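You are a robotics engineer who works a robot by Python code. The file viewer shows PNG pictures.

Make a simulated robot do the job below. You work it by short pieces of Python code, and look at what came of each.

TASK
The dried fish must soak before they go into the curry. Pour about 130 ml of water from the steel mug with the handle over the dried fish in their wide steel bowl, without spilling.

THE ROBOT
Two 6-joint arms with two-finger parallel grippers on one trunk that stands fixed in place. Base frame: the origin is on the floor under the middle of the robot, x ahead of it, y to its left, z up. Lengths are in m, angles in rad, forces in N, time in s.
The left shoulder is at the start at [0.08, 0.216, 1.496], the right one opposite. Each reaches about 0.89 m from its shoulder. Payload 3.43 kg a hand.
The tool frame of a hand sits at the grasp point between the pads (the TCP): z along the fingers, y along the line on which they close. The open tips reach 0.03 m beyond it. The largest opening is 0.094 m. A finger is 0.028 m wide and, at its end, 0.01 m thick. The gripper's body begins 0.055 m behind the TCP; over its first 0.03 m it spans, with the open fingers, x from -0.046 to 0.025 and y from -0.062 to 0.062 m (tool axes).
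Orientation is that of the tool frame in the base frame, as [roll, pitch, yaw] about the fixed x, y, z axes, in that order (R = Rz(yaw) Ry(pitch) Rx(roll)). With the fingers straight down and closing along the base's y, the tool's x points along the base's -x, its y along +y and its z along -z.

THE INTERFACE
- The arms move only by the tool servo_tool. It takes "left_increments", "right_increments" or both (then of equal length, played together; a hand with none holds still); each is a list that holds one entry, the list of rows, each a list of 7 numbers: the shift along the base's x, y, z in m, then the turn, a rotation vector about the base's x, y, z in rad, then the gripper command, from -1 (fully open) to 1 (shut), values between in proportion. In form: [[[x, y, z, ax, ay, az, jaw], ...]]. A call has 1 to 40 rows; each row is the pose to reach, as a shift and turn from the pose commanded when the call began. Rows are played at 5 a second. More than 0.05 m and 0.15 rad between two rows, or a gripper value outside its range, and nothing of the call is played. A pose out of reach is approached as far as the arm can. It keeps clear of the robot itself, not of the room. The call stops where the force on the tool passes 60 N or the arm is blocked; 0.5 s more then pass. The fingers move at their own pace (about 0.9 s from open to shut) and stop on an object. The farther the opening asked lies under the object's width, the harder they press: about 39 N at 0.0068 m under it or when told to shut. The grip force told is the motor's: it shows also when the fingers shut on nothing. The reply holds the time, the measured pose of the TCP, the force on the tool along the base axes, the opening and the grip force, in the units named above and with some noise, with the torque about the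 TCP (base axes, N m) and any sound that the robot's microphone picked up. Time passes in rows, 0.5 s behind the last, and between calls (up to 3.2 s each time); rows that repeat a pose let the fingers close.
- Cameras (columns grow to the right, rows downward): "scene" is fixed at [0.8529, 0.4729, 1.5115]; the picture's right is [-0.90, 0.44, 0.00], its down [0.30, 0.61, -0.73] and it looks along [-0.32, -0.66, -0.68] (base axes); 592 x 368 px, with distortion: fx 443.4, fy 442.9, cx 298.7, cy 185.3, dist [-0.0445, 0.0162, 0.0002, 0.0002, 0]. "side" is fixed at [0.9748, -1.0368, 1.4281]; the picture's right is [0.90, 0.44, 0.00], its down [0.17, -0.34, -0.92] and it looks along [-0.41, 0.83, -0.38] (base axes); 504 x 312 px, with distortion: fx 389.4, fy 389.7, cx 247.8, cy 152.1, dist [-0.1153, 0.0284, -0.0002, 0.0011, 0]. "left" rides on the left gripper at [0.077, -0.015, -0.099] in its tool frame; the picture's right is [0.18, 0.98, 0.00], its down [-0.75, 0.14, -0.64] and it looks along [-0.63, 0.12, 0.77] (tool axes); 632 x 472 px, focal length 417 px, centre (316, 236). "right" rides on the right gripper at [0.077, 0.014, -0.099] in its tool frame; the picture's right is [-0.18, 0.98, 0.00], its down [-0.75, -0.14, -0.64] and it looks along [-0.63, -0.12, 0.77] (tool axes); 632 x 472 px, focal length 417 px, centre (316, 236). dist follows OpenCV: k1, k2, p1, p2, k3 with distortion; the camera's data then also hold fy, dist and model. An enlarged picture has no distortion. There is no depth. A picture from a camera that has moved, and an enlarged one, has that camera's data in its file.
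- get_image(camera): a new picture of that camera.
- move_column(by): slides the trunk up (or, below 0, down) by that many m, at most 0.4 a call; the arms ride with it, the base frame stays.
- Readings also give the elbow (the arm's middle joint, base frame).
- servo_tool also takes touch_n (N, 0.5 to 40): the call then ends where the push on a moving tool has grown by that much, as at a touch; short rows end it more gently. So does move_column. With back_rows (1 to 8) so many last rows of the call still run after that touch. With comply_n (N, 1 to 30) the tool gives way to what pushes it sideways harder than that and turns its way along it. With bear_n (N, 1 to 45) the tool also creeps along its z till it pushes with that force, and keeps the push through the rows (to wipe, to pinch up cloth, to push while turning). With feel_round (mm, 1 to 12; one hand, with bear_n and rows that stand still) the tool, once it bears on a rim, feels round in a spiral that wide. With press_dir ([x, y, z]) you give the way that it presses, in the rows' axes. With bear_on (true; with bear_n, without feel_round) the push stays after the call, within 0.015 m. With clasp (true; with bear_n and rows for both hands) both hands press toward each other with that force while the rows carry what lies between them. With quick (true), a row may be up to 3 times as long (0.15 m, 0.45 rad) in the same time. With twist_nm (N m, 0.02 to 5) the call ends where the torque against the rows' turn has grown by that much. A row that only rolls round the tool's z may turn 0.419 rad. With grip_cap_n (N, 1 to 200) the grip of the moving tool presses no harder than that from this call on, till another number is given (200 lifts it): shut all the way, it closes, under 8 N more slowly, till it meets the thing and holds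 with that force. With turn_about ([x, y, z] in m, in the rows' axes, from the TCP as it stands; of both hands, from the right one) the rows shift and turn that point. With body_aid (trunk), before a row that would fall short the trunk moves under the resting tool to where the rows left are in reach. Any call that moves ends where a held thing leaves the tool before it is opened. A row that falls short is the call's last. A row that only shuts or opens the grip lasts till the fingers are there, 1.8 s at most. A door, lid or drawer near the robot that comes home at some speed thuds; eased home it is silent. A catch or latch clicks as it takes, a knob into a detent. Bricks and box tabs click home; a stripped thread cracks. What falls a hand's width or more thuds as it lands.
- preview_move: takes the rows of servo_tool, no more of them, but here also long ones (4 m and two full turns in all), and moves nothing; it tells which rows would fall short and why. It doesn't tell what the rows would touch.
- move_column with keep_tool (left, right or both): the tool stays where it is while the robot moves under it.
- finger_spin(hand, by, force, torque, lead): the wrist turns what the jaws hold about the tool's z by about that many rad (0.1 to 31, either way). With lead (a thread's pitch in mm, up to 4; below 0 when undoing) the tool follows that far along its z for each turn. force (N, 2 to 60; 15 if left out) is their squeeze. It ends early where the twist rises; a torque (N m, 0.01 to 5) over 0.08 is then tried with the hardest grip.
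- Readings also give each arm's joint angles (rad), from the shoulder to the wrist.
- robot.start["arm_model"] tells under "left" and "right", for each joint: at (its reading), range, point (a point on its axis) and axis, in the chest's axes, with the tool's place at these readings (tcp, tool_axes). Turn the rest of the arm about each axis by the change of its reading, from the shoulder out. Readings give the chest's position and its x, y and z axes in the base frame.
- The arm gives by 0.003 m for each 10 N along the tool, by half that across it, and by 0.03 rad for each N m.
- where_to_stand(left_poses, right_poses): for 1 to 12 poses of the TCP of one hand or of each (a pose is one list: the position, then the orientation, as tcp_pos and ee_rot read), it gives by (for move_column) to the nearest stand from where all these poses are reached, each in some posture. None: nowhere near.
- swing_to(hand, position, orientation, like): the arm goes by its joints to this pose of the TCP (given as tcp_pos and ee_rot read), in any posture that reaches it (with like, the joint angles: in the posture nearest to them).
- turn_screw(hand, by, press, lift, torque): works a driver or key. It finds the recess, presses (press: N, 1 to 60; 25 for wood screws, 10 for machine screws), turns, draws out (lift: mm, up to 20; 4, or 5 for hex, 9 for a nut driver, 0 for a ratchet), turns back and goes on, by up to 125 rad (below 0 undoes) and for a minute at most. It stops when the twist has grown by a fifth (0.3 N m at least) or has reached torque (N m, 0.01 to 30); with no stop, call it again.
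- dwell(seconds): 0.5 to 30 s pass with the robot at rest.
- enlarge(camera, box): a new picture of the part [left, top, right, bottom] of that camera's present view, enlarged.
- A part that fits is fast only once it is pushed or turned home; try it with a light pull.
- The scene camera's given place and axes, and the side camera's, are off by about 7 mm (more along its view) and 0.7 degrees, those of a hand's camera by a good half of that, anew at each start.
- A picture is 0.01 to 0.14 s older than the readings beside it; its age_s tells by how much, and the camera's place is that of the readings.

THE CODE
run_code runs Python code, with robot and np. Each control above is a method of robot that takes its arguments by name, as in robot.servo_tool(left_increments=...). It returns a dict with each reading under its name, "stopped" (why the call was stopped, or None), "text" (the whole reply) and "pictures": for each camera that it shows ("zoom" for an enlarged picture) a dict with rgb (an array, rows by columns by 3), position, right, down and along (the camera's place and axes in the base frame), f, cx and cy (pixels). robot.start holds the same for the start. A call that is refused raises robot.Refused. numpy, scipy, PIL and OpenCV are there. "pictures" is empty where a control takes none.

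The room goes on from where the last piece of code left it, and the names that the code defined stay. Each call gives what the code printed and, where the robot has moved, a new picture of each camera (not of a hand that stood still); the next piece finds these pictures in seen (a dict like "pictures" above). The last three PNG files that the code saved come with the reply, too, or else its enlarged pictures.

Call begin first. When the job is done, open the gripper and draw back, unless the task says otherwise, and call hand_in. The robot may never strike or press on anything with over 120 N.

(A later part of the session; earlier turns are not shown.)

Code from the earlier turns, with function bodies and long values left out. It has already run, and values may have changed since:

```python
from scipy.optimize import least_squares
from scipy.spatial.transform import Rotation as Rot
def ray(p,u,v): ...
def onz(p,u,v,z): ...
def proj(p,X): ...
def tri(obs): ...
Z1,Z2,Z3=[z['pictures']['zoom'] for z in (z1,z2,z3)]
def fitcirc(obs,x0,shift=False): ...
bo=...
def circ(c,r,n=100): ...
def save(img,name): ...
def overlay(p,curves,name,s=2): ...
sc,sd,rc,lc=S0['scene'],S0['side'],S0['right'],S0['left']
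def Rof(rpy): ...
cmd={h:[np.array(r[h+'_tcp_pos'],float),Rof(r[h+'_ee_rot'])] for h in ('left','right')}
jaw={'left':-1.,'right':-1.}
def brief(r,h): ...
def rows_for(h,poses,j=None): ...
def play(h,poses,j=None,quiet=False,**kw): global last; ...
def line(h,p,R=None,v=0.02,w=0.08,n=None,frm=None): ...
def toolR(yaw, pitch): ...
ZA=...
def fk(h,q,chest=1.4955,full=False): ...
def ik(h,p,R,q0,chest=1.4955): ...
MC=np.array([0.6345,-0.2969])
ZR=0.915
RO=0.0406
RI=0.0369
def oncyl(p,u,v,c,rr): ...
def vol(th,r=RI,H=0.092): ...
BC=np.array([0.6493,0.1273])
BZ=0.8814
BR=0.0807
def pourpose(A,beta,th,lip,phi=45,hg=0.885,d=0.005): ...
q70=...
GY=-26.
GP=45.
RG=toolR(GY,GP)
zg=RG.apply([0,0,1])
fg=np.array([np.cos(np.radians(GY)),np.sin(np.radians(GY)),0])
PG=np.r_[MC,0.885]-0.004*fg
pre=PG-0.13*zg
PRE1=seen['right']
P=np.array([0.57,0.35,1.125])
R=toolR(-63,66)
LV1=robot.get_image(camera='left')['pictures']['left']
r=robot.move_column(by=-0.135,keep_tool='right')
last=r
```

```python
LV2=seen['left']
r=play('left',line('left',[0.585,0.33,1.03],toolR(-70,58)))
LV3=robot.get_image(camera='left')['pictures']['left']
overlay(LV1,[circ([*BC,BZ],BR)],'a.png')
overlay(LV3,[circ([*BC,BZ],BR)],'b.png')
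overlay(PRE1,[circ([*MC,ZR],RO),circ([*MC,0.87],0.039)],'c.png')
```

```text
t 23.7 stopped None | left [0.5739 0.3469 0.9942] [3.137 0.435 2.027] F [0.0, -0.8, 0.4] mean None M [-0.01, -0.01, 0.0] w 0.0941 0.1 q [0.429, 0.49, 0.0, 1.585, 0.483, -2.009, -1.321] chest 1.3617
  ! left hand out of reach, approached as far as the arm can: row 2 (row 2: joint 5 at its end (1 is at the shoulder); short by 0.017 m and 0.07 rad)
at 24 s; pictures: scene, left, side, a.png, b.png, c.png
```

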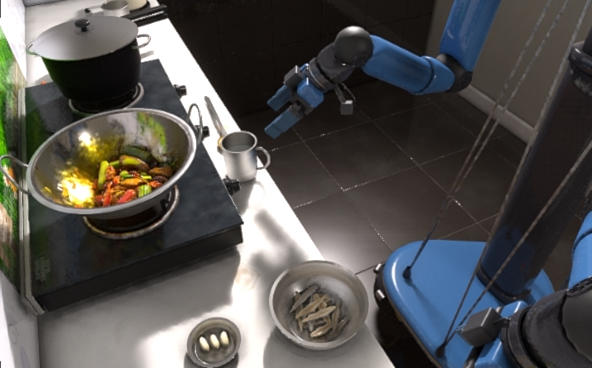

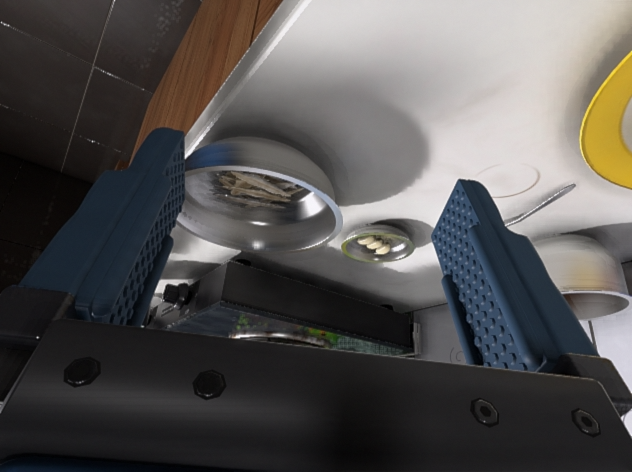

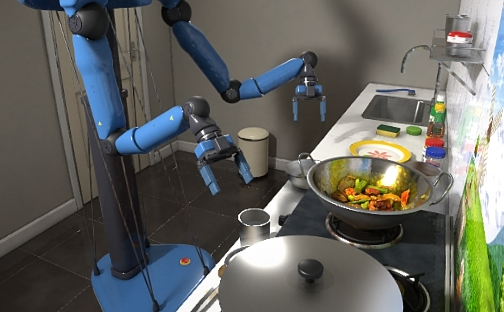

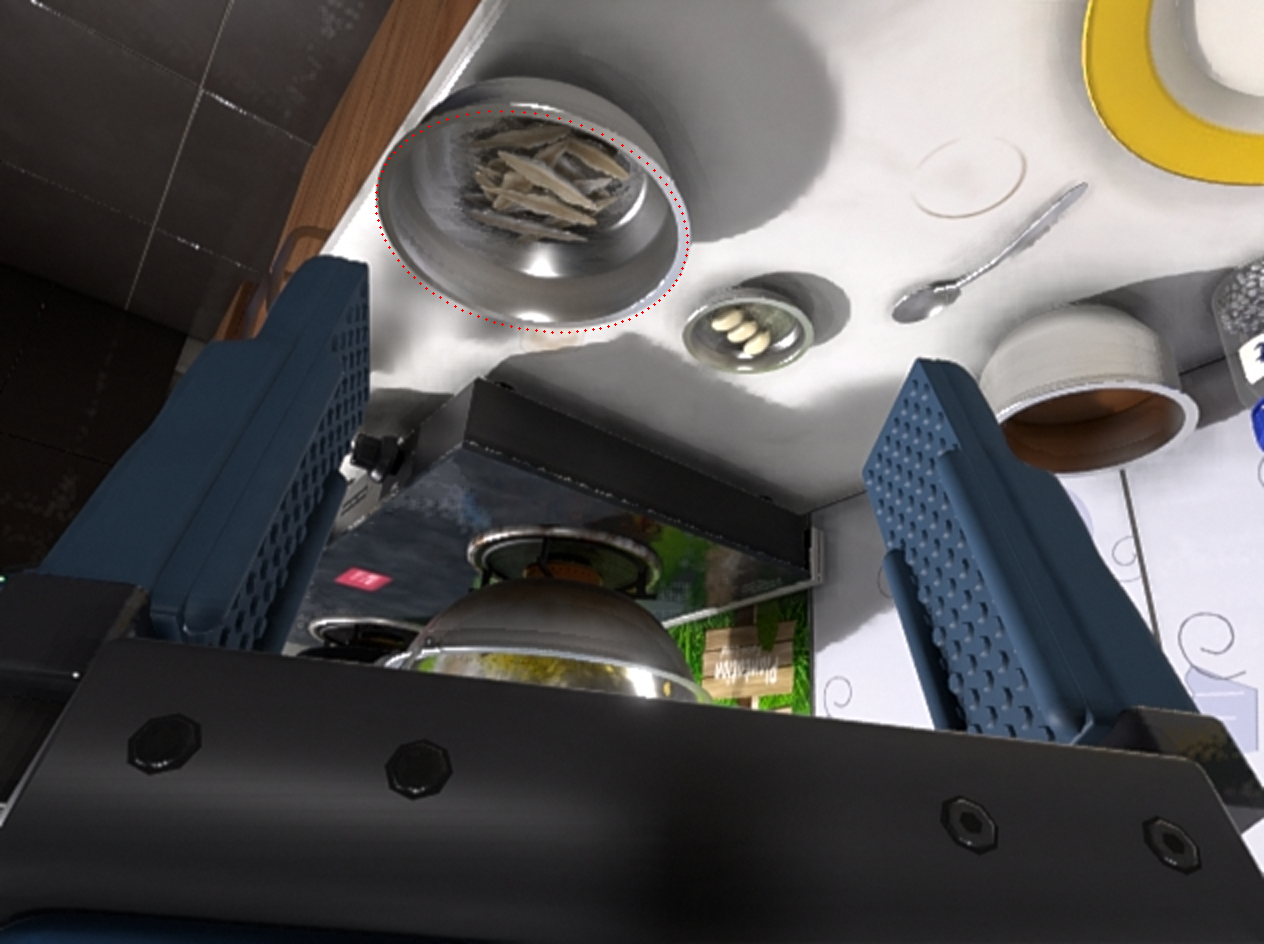

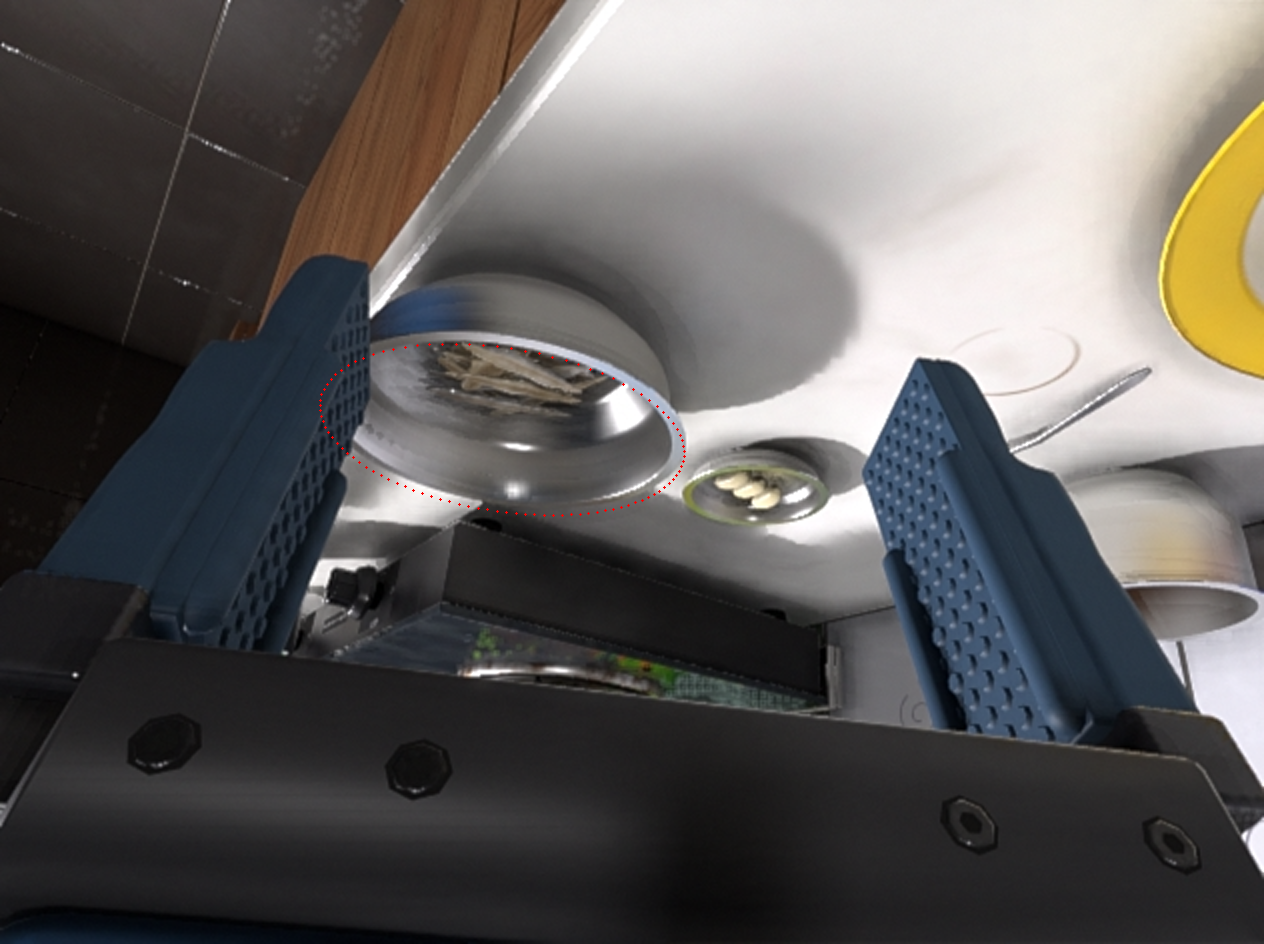

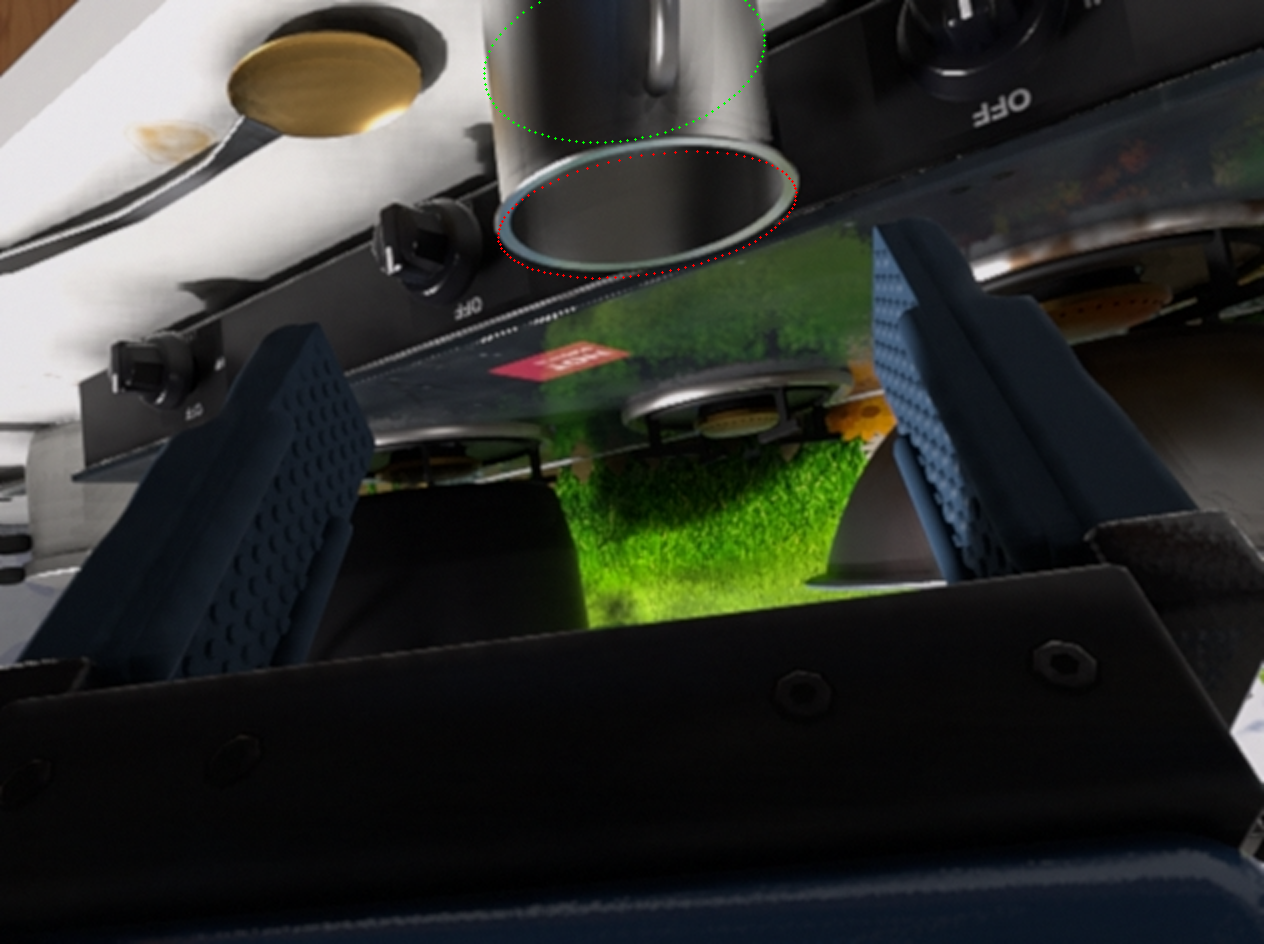

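```python
def camof(h,P,R):
    s=1 if h=='right' else -1
    return dict(position=np.array(P)+R.apply([0.077,0.0145*s,-0.099]),right=R.apply([-.183*s,.983,0]),down=R.apply([-.753,-.141*s,-.643]),along=R.apply([-.632,-.118*s,.766]),f=417.1,cx=316,cy=236)
for yaw,pit,P in [(-50,55,[0.54,0.32,1.03]),(-45,50,[0.54,0.30,1.04]),(-55,55,[0.56,0.32,1.0]),(-55,50,[0.56,0.32,1.0]),(-50,50,[0.54,0.31,1.0]),(-60,50,[0.58,0.32,0.99]),(-60,55,[0.58,0.32,0.98])]:
    q,e=ik('left',np.array(P),toolR(yaw,pit),last['left_joint angles'],1.3617)
    print(yaw,pit,P,q.round(2),round(e,3),proj(camof('left',P,toolR(yaw,pit)),[[*BC,0.83],[BC[0],BC[1]-0.03,0.95],[BC[0],BC[1]-0.07,1.0]]).round().tolist())
r=robot.get_image(camera='right');p=r['pictures']['right']
Pt=np.array(last['right_tcp_pos']);Rt=Rof(last['right_ee_rot'])
cur=[]
for s in (-1,1):
    t=np.linspace(0,1,25)[:,None]
    C=np.array([[.014,s*.047,-.04],[.014,s*.047,.03],[-.014,s*.047,.03],[-.014,s*.047,-.04]])
    cur.append(Pt+Rt.apply(np.vstack([C[i]+(C[i+1]-C[i])*t for i in range(3)])))
overlay(p,cur,'a.png')
obs=[(LV1,[(u/2,v/2) for u,v in [(378,195),(689,228),(520,103),(560,326),(430,278),(650,160)]]),(LV3,[(u/2,v/2) for u,v in [(685,440),(490,331),(540,505),(600,358),(400,470)]]),bo[1]]
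print(fitcirc(obs,[.65,.127,.88,.08]))
```

```text
-50 55 [0.54, 0.32, 1.03] [ 0.47  0.34  0.    1.88  0.65 -1.98 -1.  ] 0.0 [[261.0, 76.0], [219.0, 203.0], [184.0, 261.0]]
-45 50 [0.54, 0.3, 1.04] [ 0.45  0.29  0.    1.97  0.7  -1.9  -0.88] 0.0 [[260.0, 21.0], [215.0, 159.0], [176.0, 219.0]]
-55 55 [0.56, 0.32, 1.0] [ 0.45  0.37  0.    1.73  0.65 -1.92 -1.13] 0.0 [[259.0, 100.0], [219.0, 234.0], [186.0, 294.0]]
-55 50 [0.56, 0.32, 1.0] [ 0.48  0.36  0.    1.72  0.73 -1.88 -1.14] 0.0 [[262.0, 71.0], [222.0, 210.0], [191.0, 268.0]]
-50 50 [0.54, 0.31, 1.0] [ 0.48  0.27  0.    1.85  0.71 -1.86 -1.05] 0.0 [[267.0, 73.0], [224.0, 211.0], [189.0, 268.0]]
-60 50 [0.58, 0.32, 0.99] [ 0.47  0.42  0.    1.58  0.73 -1.86 -1.24] 0.0 [[262.0, 78.0], [224.0, 221.0], [195.0, 280.0]]
-60 55 [0.58, 0.32, 0.98] [ 0.44  0.43  0.    1.58  0.64 -1.88 -1.24] 0.0 [[257.0, 115.0], [218.0, 256.0], [188.0, 317.0]]
(array([0.65236938, 0.12559695, 0.87412687, 0.08148391]), array([ 1.4, -0.9,  0.6,  0.4, -2. , -1.9, -1.6,  0.5,  0.6, -0.5, -1.6,
        0.1,  1.6,  2.5,  0.9, -0.7,  0.4]))
at 24 s; pictures: a.png
```

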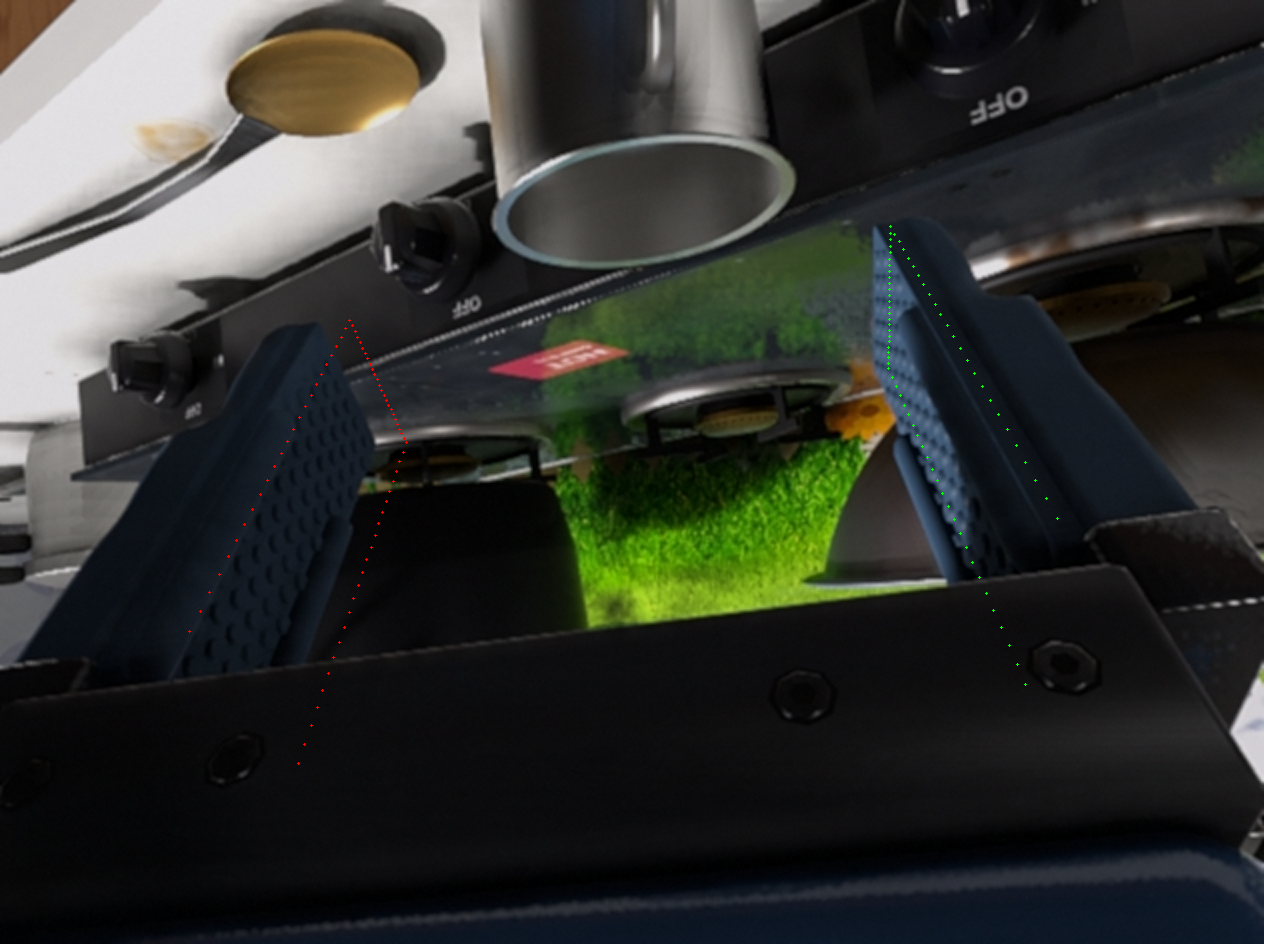

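```python
PRE2=p
def corr(p,x):
    # x: shift (3) and turn (3) in the camera's own axes
    B=np.array([p['right'],p['down'],p['along']]).T
    q=dict(p);q['position']=np.array(p['position'])+B@x[:3];B2=B@Rot.from_rotvec(x[3:6]).as_matrix()
    q['right'],q['down'],q['along']=B2.T;return q
tips=np.array([[.014,-1,.03],[-.014,-1,.03],[.014,1,.03],[-.014,1,.03]])
tipuv=np.array([(319,325),(375,440),(873,229),(875,362)])/2-.25
mobs=[(Z2,[(151,303),(437,305),(292,175),(297,436)]),(ZA,[(150,272),(472,268),(310,125),(312,419)]),(PRE2,[(u/2-.25,v/2-.25) for u,v in [(492,222),(796,178),(660,133),(610,268),(720,248),(560,153)]])]
def cdist(p,c,rr,uv):
    C=proj(p,circ(c,rr,721));out=[]
    for q in uv:
        d=np.linalg.norm(C-q,axis=1);i=min(d.argmin(),719);t=C[i+1]-C[i];t/=np.linalg.norm(t);e=np.array(q)-C[i];out.append(t[0]*e[1]-t[1]*e[0])
    return np.array(out)
def res(x):
    T=tips.copy();T[:,1]*=x[10]
    o=[(proj(corr(PRE2,x),Pt+Rt.apply(T))-tipuv).ravel()/1.5]
    for pp,uv in mobs: o.append(cdist(corr(pp,x),x[6:9],x[9],uv)*417/pp['f']/0.8)
    o+= [x[:3]/0.003,x[3:6]/0.005,[(x[10]-.047)/.002]]
    return np.concatenate(o)
s=least_squares(res,np.r_[np.zeros(6),*MC,ZR,RO,.047],x_scale=.001,diff_step=None)
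print(s.x.round(4),s.fun.round(1));XR=s.x[:6]
r=play('left',line('left',[0.565,0.32,0.99],toolR(-58,52)))
```

```text
[ 3.900e-03  9.000e-04 -2.300e-03  3.300e-03  2.400e-03 -3.000e-03
  6.378e-01 -2.928e-01  9.102e-01  4.220e-02  4.930e-02] [-0.2 -1.3  0.5  0.7  0.4 -0.9 -0.4  1.5 -0.4 -1.6  0.2 -1.2 -0.2 -0.6
 -0.1  0.3 -0.6  1.   0.1  1.1  2.3  2.1  1.3  0.3 -0.8  0.7  0.5 -0.6
  1.1]
t 25.2 stopped None | left [0.5527 0.3364 0.9552] [-3.133  0.538  2.24 ] F [-0.2, 0.2, 0.5] mean None M [-0.02, -0.04, -0.02] w 0.0941 0.0 q [0.464, 0.332, 0.0, 1.676, 0.553, -1.848, -1.171] chest 1.3617
at 25 s; pictures: scene, left, side
```

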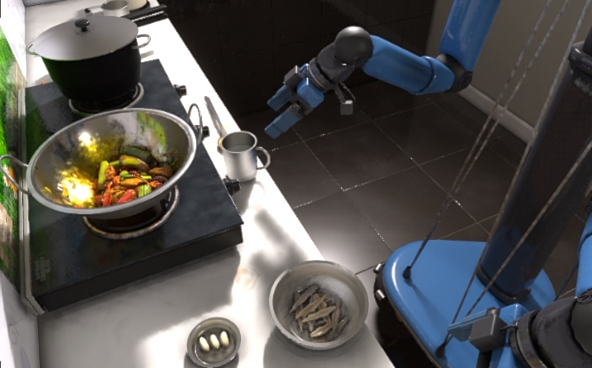

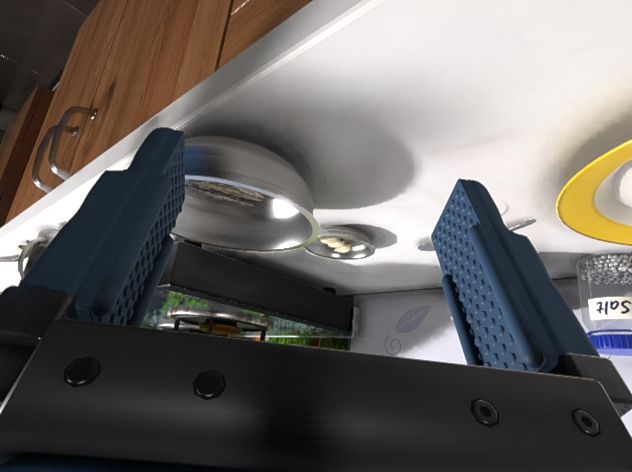

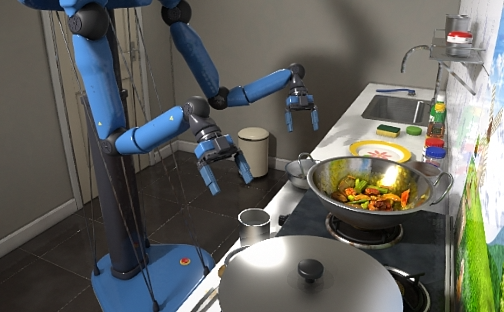

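```python
def sync(h,r=None):
    r=r or last;cmd[h]=[np.array(r[h+'_tcp_pos'],float),Rof(r[h+'_ee_rot'])]
def play(h,poses,j=None,quiet=False,**kw):
    global last
    if j is not None: jaw[h]=j
    for i in range(0,len(poses),40):
        ch=poses[i:i+40]
        r=robot.servo_tool(**{h+'_increments':[rows_for(h,ch)]},**kw); last=r
        if r['stopped'] or 'out of reach' in r['text']:
            sync(h); brief(r,h); r['bad']=True; return r
        cmd[h]=[np.array(ch[-1][0],float),ch[-1][1]]
    if not quiet: brief(r,h);print('   err mm',((np.array(r[h+'_tcp_pos'])-cmd[h][0])*1000).round(1),'deg',np.degrees((Rof(r[h+'_ee_rot'])*cmd[h][1].inv()).as_rotvec()).round(2))
    return r
sync('left');sync('right')
P=np.array([0.575,0.33,1.0]);R=toolR(-67,52);print(ik('left',P,R,last['left_joint angles'],1.3617))
r=play('left',line('left',P,R))
MC=np.array([0.637,-0.293]);ZR=0.9115;RO=0.0418
PG=np.r_[MC,0.882]-0.004*fg
r=play('right',line('right',PG-0.075*zg,RG,v=0.012))
p=robot.get_image(camera='right')['pictures']['right'];PRE3=p
overlay(corr(p,XR),[circ([*MC,ZR],RO)],'a.png')
```

```text
(array([ 0.47711897,  0.47857272,  0.        ,  1.53996519,  0.72692289,
       -1.96417072, -1.33818663]), np.float64(1.099229680925499e-09))
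t 26.8 stopped None | left [0.5748 0.3294 0.998 ] [3.139 0.664 1.974] F [-0.2, -0.6, 0.3] mean None M [-0.05, 0.0, 0.01] w 0.0941 0.0 q [0.48, 0.475, 0.0, 1.545, 0.728, -1.963, -1.337] chest 1.3617
   err mm [-0.2 -0.6 -2. ] deg [ 0.   -0.13  0.19]
t 28.9 stopped None | right [ 0.5854 -0.267   0.9347] [-3.138  0.788  2.687] F [0.1, -0.1, -0.9] mean None M [-0.01, -0.06, -0.01] w 0.0939 0.1 q [-0.03, 0.077, 0.0, 1.854, -0.361, -1.225, 0.482] chest 1.3617
   err mm [-0.3  1.  -0.3] deg [-0.2  -0.07 -0.19]
at 29 s; pictures: scene, right, left, side, a.png
```

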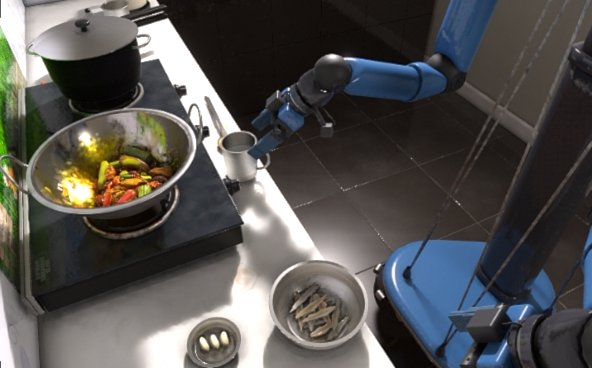

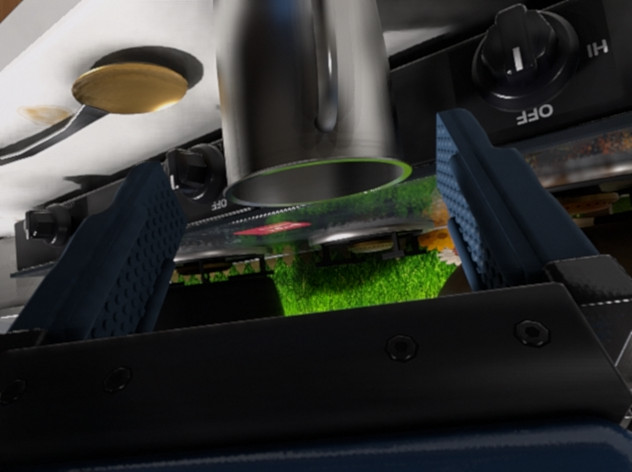

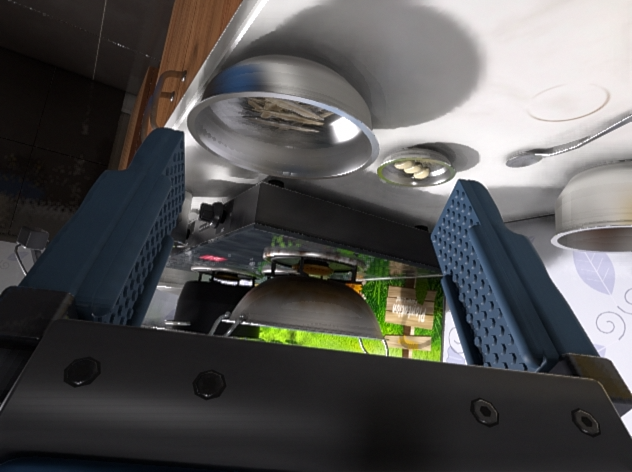

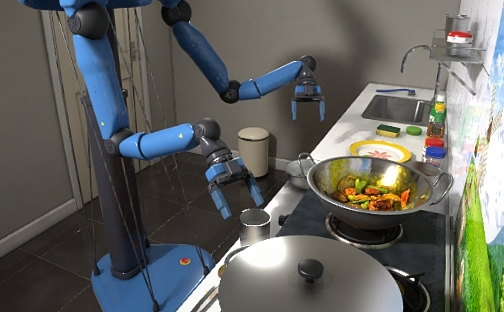

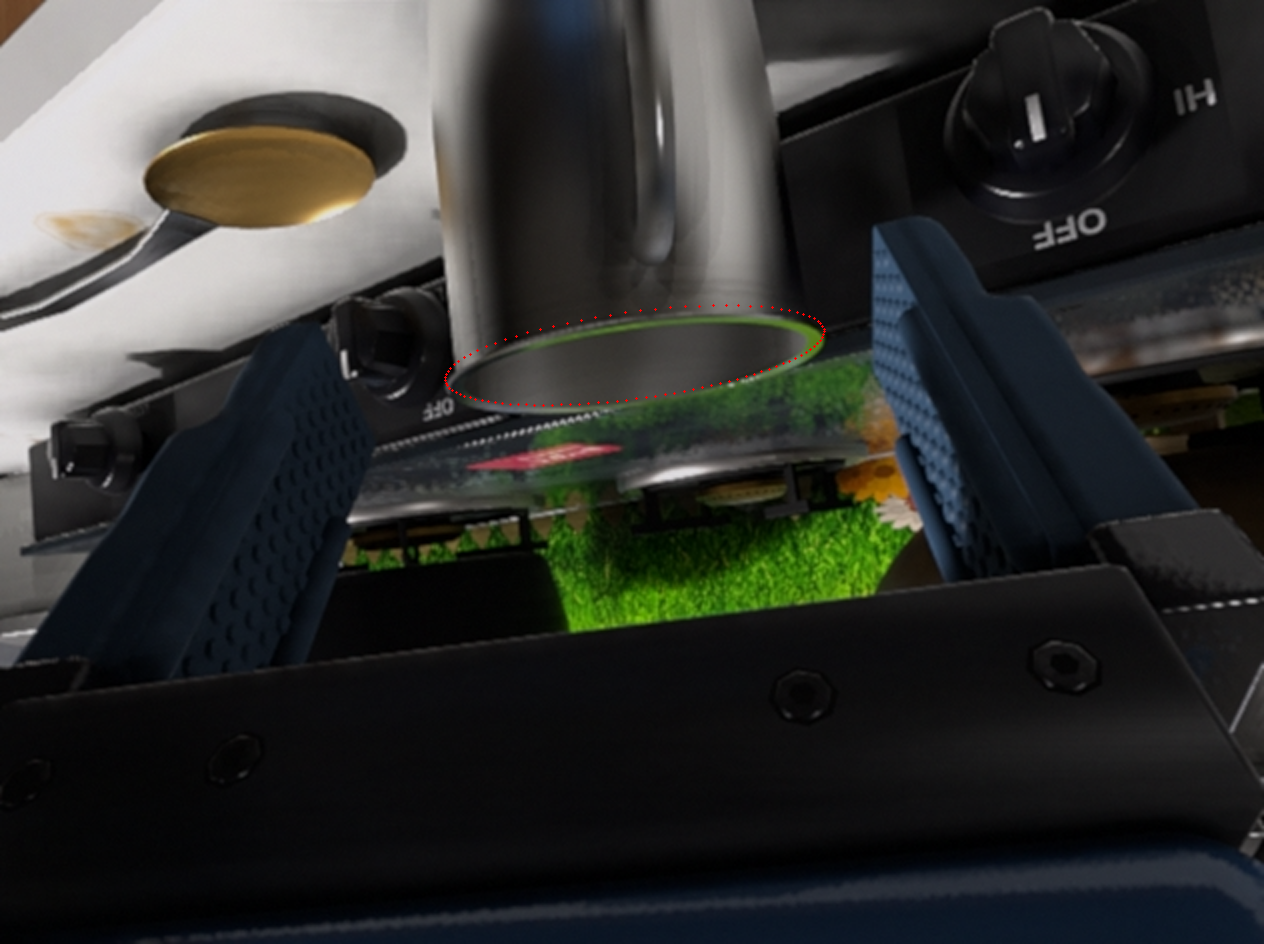

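```python
ZR=0.9125
ha=np.radians(142);hd=np.array([np.cos(ha),np.sin(ha),0]);hn=np.array([-hd[1],hd[0],0]);c0=np.array([.6301,-.2834,0])
for uv in [(401,203),(392,175),(370,157),(350,154),(390,232),(370,245)]:
    o,d=ray(Z1,*uv);X=o+d*((c0-o)@hn)/(d@hn);Xw=np.r_[MC,0]+(X-c0)-[0,0,.0025]
    print(round((X-c0)@hd,4),round(X[2],4),'tool',RG.inv().apply(Xw-PG).round(4))
r=play('right',line('right',PG-0.022*zg,RG,v=0.006),touch_n=4)
ze=robot.enlarge(camera='scene',box=[200,90,310,200])
ze=robot.enlarge(camera='side',box=[200,165,310,260])
```

```text
0.0703 0.8776 tool [ 0.0507  0.0146 -0.041 ]
0.0662 0.8964 tool [ 0.0346  0.0138 -0.0513]
0.0546 0.9067 tool [ 0.0193  0.0114 -0.0506]
0.0436 0.9069 tool [ 0.0115  0.0091 -0.0432]
0.0631 0.8557 tool [ 0.0612  0.0131 -0.0204]
0.051 0.8441 tool [ 0.0611  0.0106 -0.0039]
t 32.1 stopped None | right [ 0.6191 -0.2841  0.8977] [-3.138  0.788  2.687] F [0.6, -0.1, 0.4] mean None M [-0.01, 0.02, 0.02] w 0.0939 0.0 q [0.01, 0.148, 0.0, 1.642, -0.354, -1.08, 0.496] chest 1.3617
   err mm [-0.3  0.3  0.1] deg [-0.2  -0.07 -0.19]
at 32 s; pictures: scene, right, side, 030_zoom.png, 031_zoom.png
```

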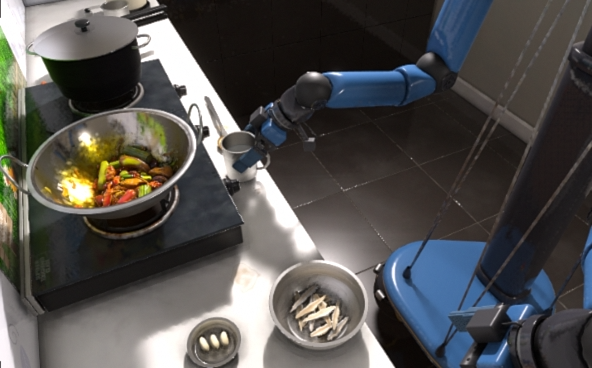

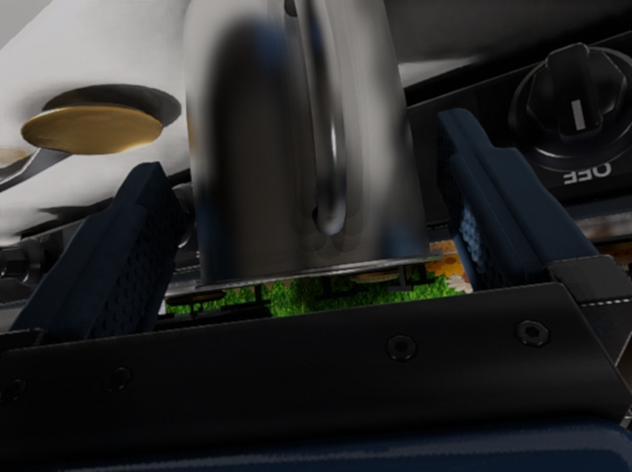

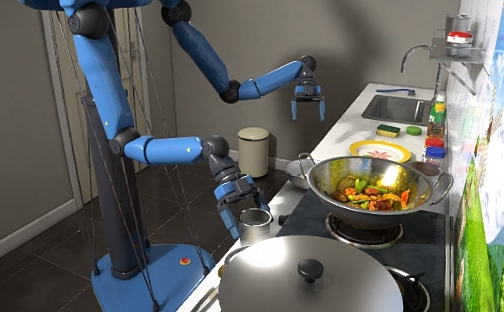

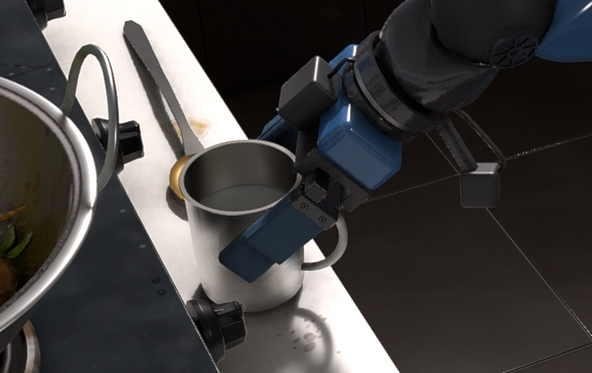

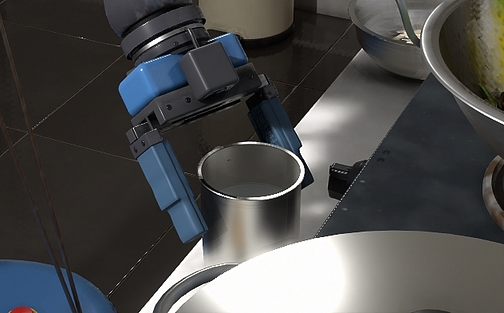

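```python
PG2=PG-0.005*zg
r=play('right',line('right',PG2,RG,v=0.004),touch_n=3)
r=robot.dwell(seconds=8);last=r;brief(r,'right')
if not r['stopped']:
    p0=cmd['right']
    # close slowly in steps, then hold with a capped force
    rows=[[0,0,0,0,0,0,j] for j in (-0.9,-0.9,-0.82,-0.82,-0.75,-0.75,-0.68,-0.68,-0.6,-0.6,-0.5,-0.5,-0.4,-0.4,-0.4)]
    r=robot.servo_tool(right_increments=[rows],grip_cap_n=35);last=r;jaw['right']=-0.4;brief(r,'right')
    r=robot.dwell(seconds=3);last=r;brief(r,'right')
ze=robot.enlarge(camera='scene',box=[200,90,310,200])
ze=robot.enlarge(camera='side',box=[200,165,310,260])
```

```text
t 33.8 stopped None | right [ 0.6303 -0.2898  0.8848] [-3.14   0.788  2.687] F [1.0, 0.5, -0.3] mean None M [0.01, 0.0, 0.01] w 0.0939 0.1 q [0.023, 0.178, 0.0, 1.569, -0.354, -1.035, 0.501] chest 1.3617
   err mm [ 0.1 -0.1 -0.7] deg [-0.12 -0.11 -0.11]
t 41.8 stopped None | right [ 0.6301 -0.2897  0.8847] [-3.14   0.788  2.691] F [0.6, -0.5, 0.0] mean [0.01, 0.0, -0.05] M [0.03, 0.01, 0.01] w 0.0939 0.1 q [0.023, 0.178, 0.0, 1.569, -0.354, -1.035, 0.501] chest 1.3617
t 45.1 stopped None | right [ 0.6301 -0.2907  0.8845] [-3.134  0.787  2.69 ] F [0.2, -0.4, 0.7] mean [-0.24, -0.01, 0.24] M [0.0, -0.06, -0.01] w 0.08 30.7 q [0.023, 0.178, 0.0, 1.569, -0.356, -1.038, 0.499] chest 1.3617
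t 48.1 stopped None | right [ 0.6301 -0.2907  0.8845] [-3.134  0.787  2.69 ] F [-0.5, 0.1, 1.6] mean [-0.39, -0.62, 1.09] M [0.01, -0.01, -0.02] w 0.08 31.0 q [0.023, 0.178, 0.0, 1.569, -0.356, -1.038, 0.499] chest 1.3617
at 48 s; pictures: scene, right, side, 037_zoom.png, 038_zoom.png
```

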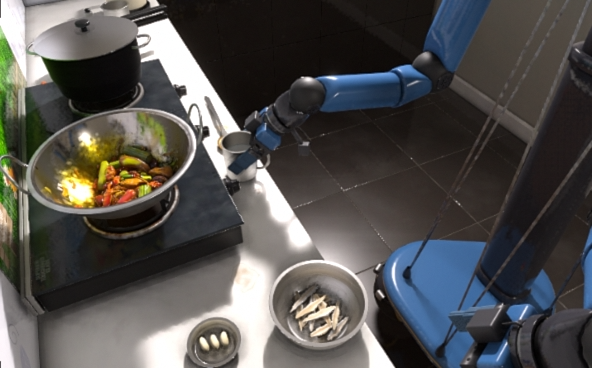

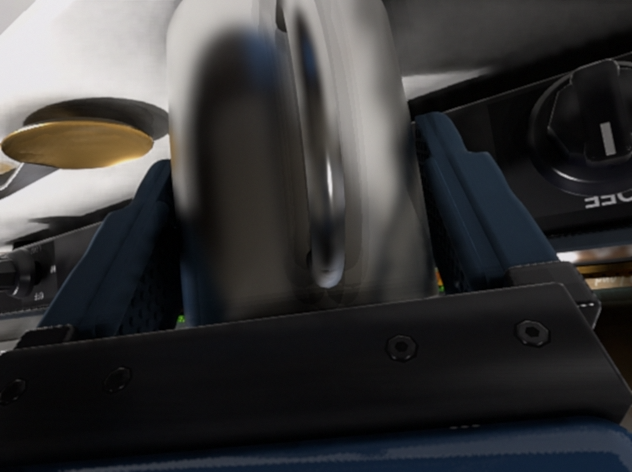

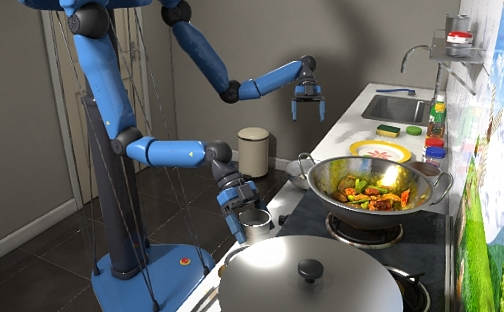

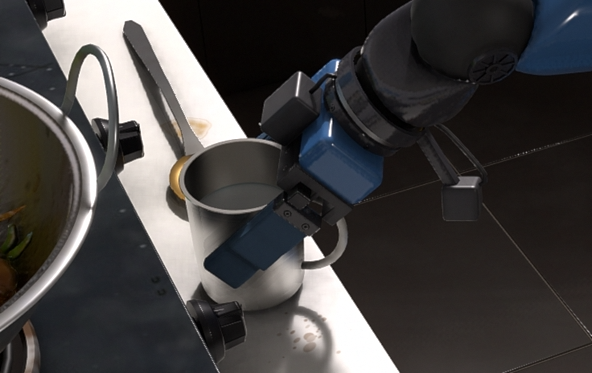

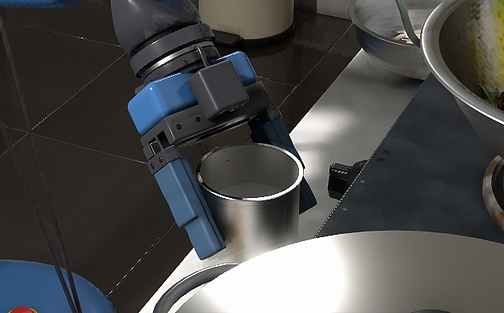

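```python
G0=seen['right'];Pg=np.array(last['right_tcp_pos']);Rg=Rof(last['right_ee_rot']);cmdG=[cmd['right'][0].copy(),cmd['right'][1]]
r=play('right',line('right',cmd['right'][0]+[-0.003,0,0.025],v=0.003))
robot.dwell(seconds=2)
W=[]
for i in range(2):
    r=robot.dwell(seconds=20);last=r;brief(r,'right');W.append(r['right_mean force'][2])
G1=robot.get_image(camera='right')['pictures']['right']
save(np.hstack([G0['rgb'],G1['rgb']]),'a.png')
```

```text
t 51.0 stopped None | right [ 0.6271 -0.2903  0.9113] [-3.134  0.785  2.69 ] F [0.0, -0.4, -4.0] mean None M [-0.02, 0.02, -0.01] w 0.08 30.7 q [0.023, 0.178, 0.0, 1.649, -0.34, -1.114, 0.468] chest 1.3617
   err mm [-0.1 -0.6  0.8] deg [-0.27  0.16 -0.18]
t 73.0 stopped None | right [ 0.627  -0.2903  0.9109] [-3.134  0.785  2.69 ] F [1.3, -0.3, -3.3] mean [-0.04, -0.06, -3.32] M [0.03, 0.0, -0.03] w 0.08 30.5 q [0.023, 0.178, 0.0, 1.649, -0.34, -1.114, 0.468] chest 1.3617
t 93.0 stopped None | right [ 0.627  -0.2903  0.9109] [-3.134  0.785  2.69 ] F [-0.4, 0.0, -4.0] mean [-0.01, -0.01, -3.35] M [0.01, 0.0, -0.01] w 0.08 30.9 q [0.023, 0.178, 0.0, 1.649, -0.34, -1.114, 0.468] chest 1.3617
at 93 s; pictures: scene, right, side, a.png
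```

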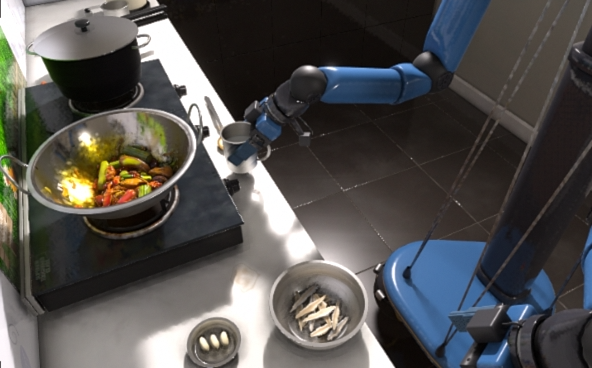

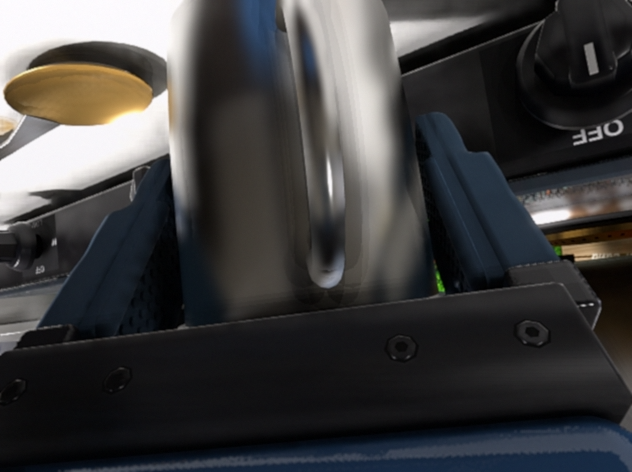

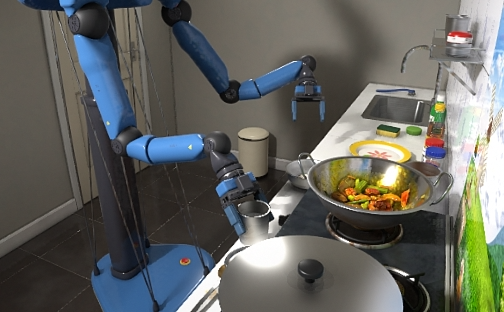

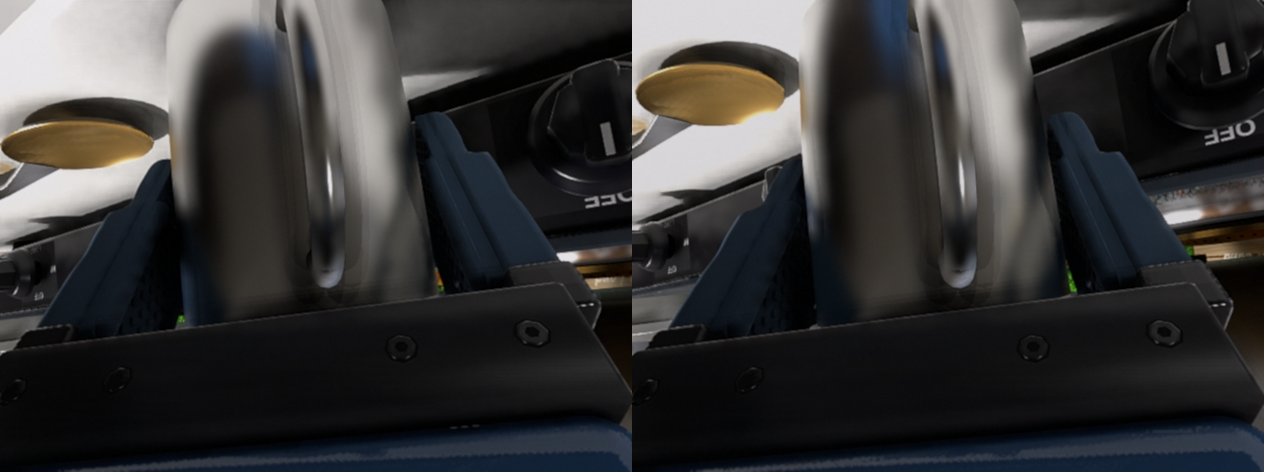

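```python
LV4=robot.get_image(camera='left')['pictures']['left']
Pl=np.array(last['left_tcp_pos']);Rl=Rof(last['left_ee_rot'])
tipL=np.array([(184,131),(185,187),(459,180),(432,235)])
bobs=[(LV1,[(u/2-.25,v/2-.25) for u,v in [(378,195),(689,228),(520,103),(560,326),(430,278),(650,160)]]),(LV3,[(u/2-.25,v/2-.25) for u,v in [(685,440),(490,331),(540,505),(600,358),(400,470)]]),bo[1],(LV4,[(187,122),(379,148),(270,92),(310,178),(230,160)])]
def res(x):
    T=tips.copy();T[:,1]*=0.049
    o=[(proj(corr(LV4,x),Pl+Rl.apply(T))-tipL).ravel()/1.5]
    for pp,uv in bobs: o.append(cdist(corr(pp,x),x[6:9],x[9],uv)*417/pp['f']/1.0)
    o+= [x[:3]/0.003,x[3:6]/0.005]
    return np.concatenate(o)
s=least_squares(res,np.r_[np.zeros(6),*BC,BZ,BR],x_scale=.001);print(s.x.round(4),s.fun.round(1));XL=s.x[:6]
BC=s.x[6:8].copy();BZ=s.x[8];BR=s.x[9]
# mug frame: origin at the rim centre, axes = base axes at the grasp
M0=np.r_[MC,ZR];HM=0.096
def mugpose(c,Rm): return c+Rm.apply(Pg-M0),Rm*Rg
A=88.;PSI=50.
U=np.array([np.cos(np.radians(A)),np.sin(np.radians(A)),0]);AX=np.cross([0,0,1],U)
Ryaw=Rot.from_euler('z',PSI-GY,degrees=True)
def pourmug(th,lip):
    Rt=Rot.from_rotvec(AX*np.radians(th));return lip+Rt.apply(-RO*U),Rt*Ryaw
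mugpts=np.vstack([circ([0,0,-z],0.041 if z>0.003 else 0.042,60) for z in np.linspace(0,HM,25)])
g=np.array(np.meshgrid(np.linspace(-.014,.014,4),[.04,.05,.058,-.04,-.05,-.058],np.linspace(-.055,.03,18))).reshape(3,-1).T
g=g[~((np.abs(g[:,1])>.055)&(g[:,2]>0.012))]
b=np.array(np.meshgrid(np.linspace(-.046,.025,5),np.linspace(-.065,.065,7),[-.055,-.085])).reshape(3,-1).T
handpts=np.vstack([g,b])
def clear(th,lip):
    c,Rm=pourmug(th,lip);p,R=mugpose(c,Rm);out=[]
    for Q in (c+Rm.apply(mugpts),p+R.apply(handpts)):
        rr=np.hypot(Q[:,0]-BC[0],Q[:,1]-BC[1])
        out.append(np.hypot(np.clip(rr-BR,0,None),np.clip(Q[:,2]-BZ,0,None)).min())
    return out
def lipof(th):
    off=np.interp(th,[0,25,40,65],[-0.05,-0.025,-0.012,-0.008])
    hz=np.interp(th,[0,20,30,40,45,50,55,60,65,70],[.125,.112,.103,.092,.085,.078,.071,.064,.057,.05])
    return np.r_[BC+off*U[:2],BZ+hz]
q=np.array([-.5,.5,0,1.2,-.8,-1,0])
for th in (0,10,20,30,40,45,50,55,60,65,70):
    p,R=mugpose(*pourmug(th,lipof(th)));q,e=ik('right',p,R,q,1.3617)
    print(th,lipof(th).round(3),np.round(clear(th,lipof(th)),3),p.round(3),q.round(2),round(e,4))
overlay(corr(LV4,XL),[circ([*BC,BZ],BR)],'a.png')
```

```text
[-0.0025 -0.0036 -0.0045 -0.0046  0.0068 -0.0102  0.6513  0.1229  0.8708
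  0.0832] [ 0.1 -2.6 -0.4  5.3  0.2 -2.  -0.9 -0.2  0.5 -0.8  1.1 -0.5 -1.8 -1.
 -1.  -0.2  0.9 -0.4 -0.1 -0.2  1.3  2.1  0.7 -1.5 -0.2  0.3  0.7 -0.2
 -0.2 -1.1 -0.8 -1.2 -1.5 -0.9  1.4 -2. ]
0 [0.65  0.073 0.996] [0.029 0.066] [0.644 0.025 0.968] [-0.27  0.4   0.    1.5   0.43 -1.24 -0.6 ] 0.0
10 [0.65  0.083 0.989] [0.024 0.061] [0.644 0.031 0.97 ] [-0.33  0.45  0.    1.5   0.25 -1.33 -0.57] 0.0
20 [0.65  0.093 0.983] [0.022 0.059] [0.645 0.038 0.973] [-0.4   0.5   0.    1.46  0.07 -1.42 -0.55] 0.0
30 [0.651 0.102 0.974] [0.02  0.056] [0.645 0.047 0.974] [-0.47  0.55  0.    1.39 -0.1  -1.48 -0.55] 0.0
40 [0.651 0.111 0.963] [0.019 0.052] [0.645 0.056 0.972] [-0.53  0.62  0.    1.28 -0.27 -1.53 -0.54] 0.0
45 [0.651 0.112 0.956] [0.018 0.049] [0.645 0.058 0.97 ] [-0.56  0.65  0.    1.22 -0.34 -1.54 -0.55] 0.0
50 [0.651 0.113 0.949] [0.017 0.046] [0.645 0.06  0.968] [-0.59  0.68  0.    1.15 -0.42 -1.55 -0.54] 0.0
55 [0.651 0.113 0.942] [0.017 0.042] [0.646 0.063 0.965] [-0.61  0.71  0.    1.07 -0.49 -1.56 -0.54] 0.0
60 [0.651 0.114 0.935] [0.019 0.038] [0.646 0.066 0.962] [-0.64  0.75  0.    0.97 -0.57 -1.56 -0.53] 0.0
65 [0.651 0.115 0.928] [0.021 0.034] [0.646 0.069 0.96 ] [-0.66  0.8   0.    0.84 -0.64 -1.55 -0.5 ] 0.0
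70 [0.651 0.115 0.921] [0.022 0.03 ] [0.646 0.072 0.956] [-0.68  0.86  0.    0.69 -0.7  -1.54 -0.47] 0.0
at 93 s; pictures: a.png
```

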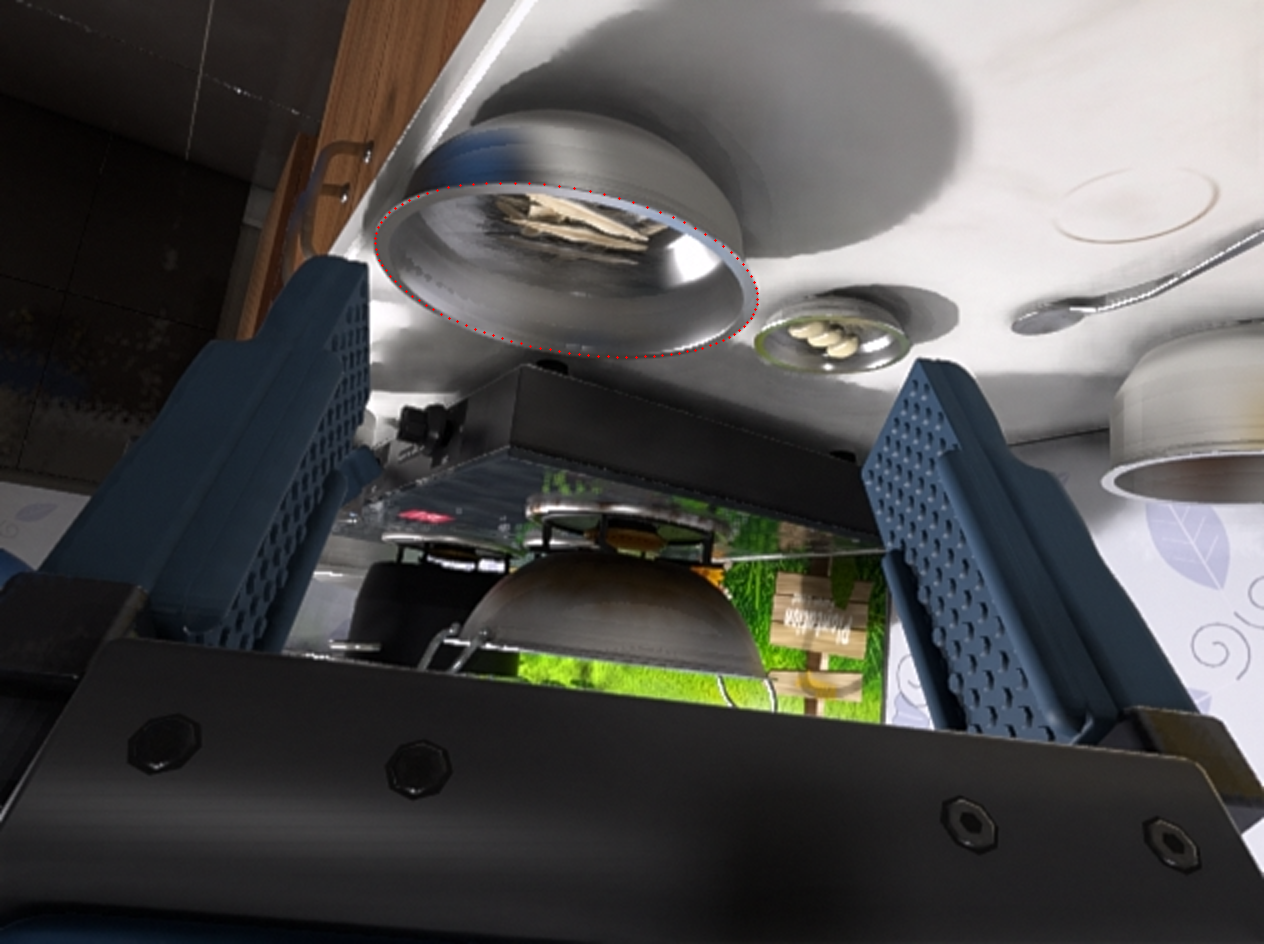

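```python
BC=np.array([0.6513,0.124]);BZ=0.873
r=play('right',line('right',[0.612,-0.288,0.995],Rg,n=16))
p0,R0=mugpose(*pourmug(0,lipof(0)))
mid=np.array([0.615,-0.06,0.995])
path=line('right',mid,R0,n=40)
print(robot.preview_move(right_increments=[rows_for('right',path)])['text'][:400])
q=last['right_joint angles'];ok=True
for P_,R_ in path[::4]:
    q,e=ik('right',P_,R_,q,1.3617);ok&=e<1e-4
print(ok,q.round(2))
if ok and not r.get('bad'): r=play('right',path)
```

```text
t 97.3 stopped None | right [ 0.6122 -0.2874  0.995 ] [-3.134  0.785  2.69 ] F [0.4, -0.4, -2.9] mean None M [0.01, 0.03, -0.01] w 0.08 30.5 q [0.019, 0.202, 0.0, 1.894, -0.314, -1.368, 0.38] chest 1.3617
   err mm [0.2 0.6 0. ] deg [ 0.05  0.1  -0.  ]
every row is in reach
True [-0.1   0.3   0.    1.75  0.51 -1.43 -0.66]
t 105.3 stopped None | right [ 0.6147 -0.0587  0.9956] [-3.125  0.792 -2.26 ] F [0.8, 0.0, -3.3] mean None M [-0.01, -0.01, -0.02] w 0.0796 30.9 q [-0.105, 0.3, 0.0, 1.752, 0.513, -1.436, -0.675] chest 1.3617
   err mm [-0.3  1.3  0.6] deg [-0.01 -0.46  0.02]
at 105 s; pictures: scene, right, side
```

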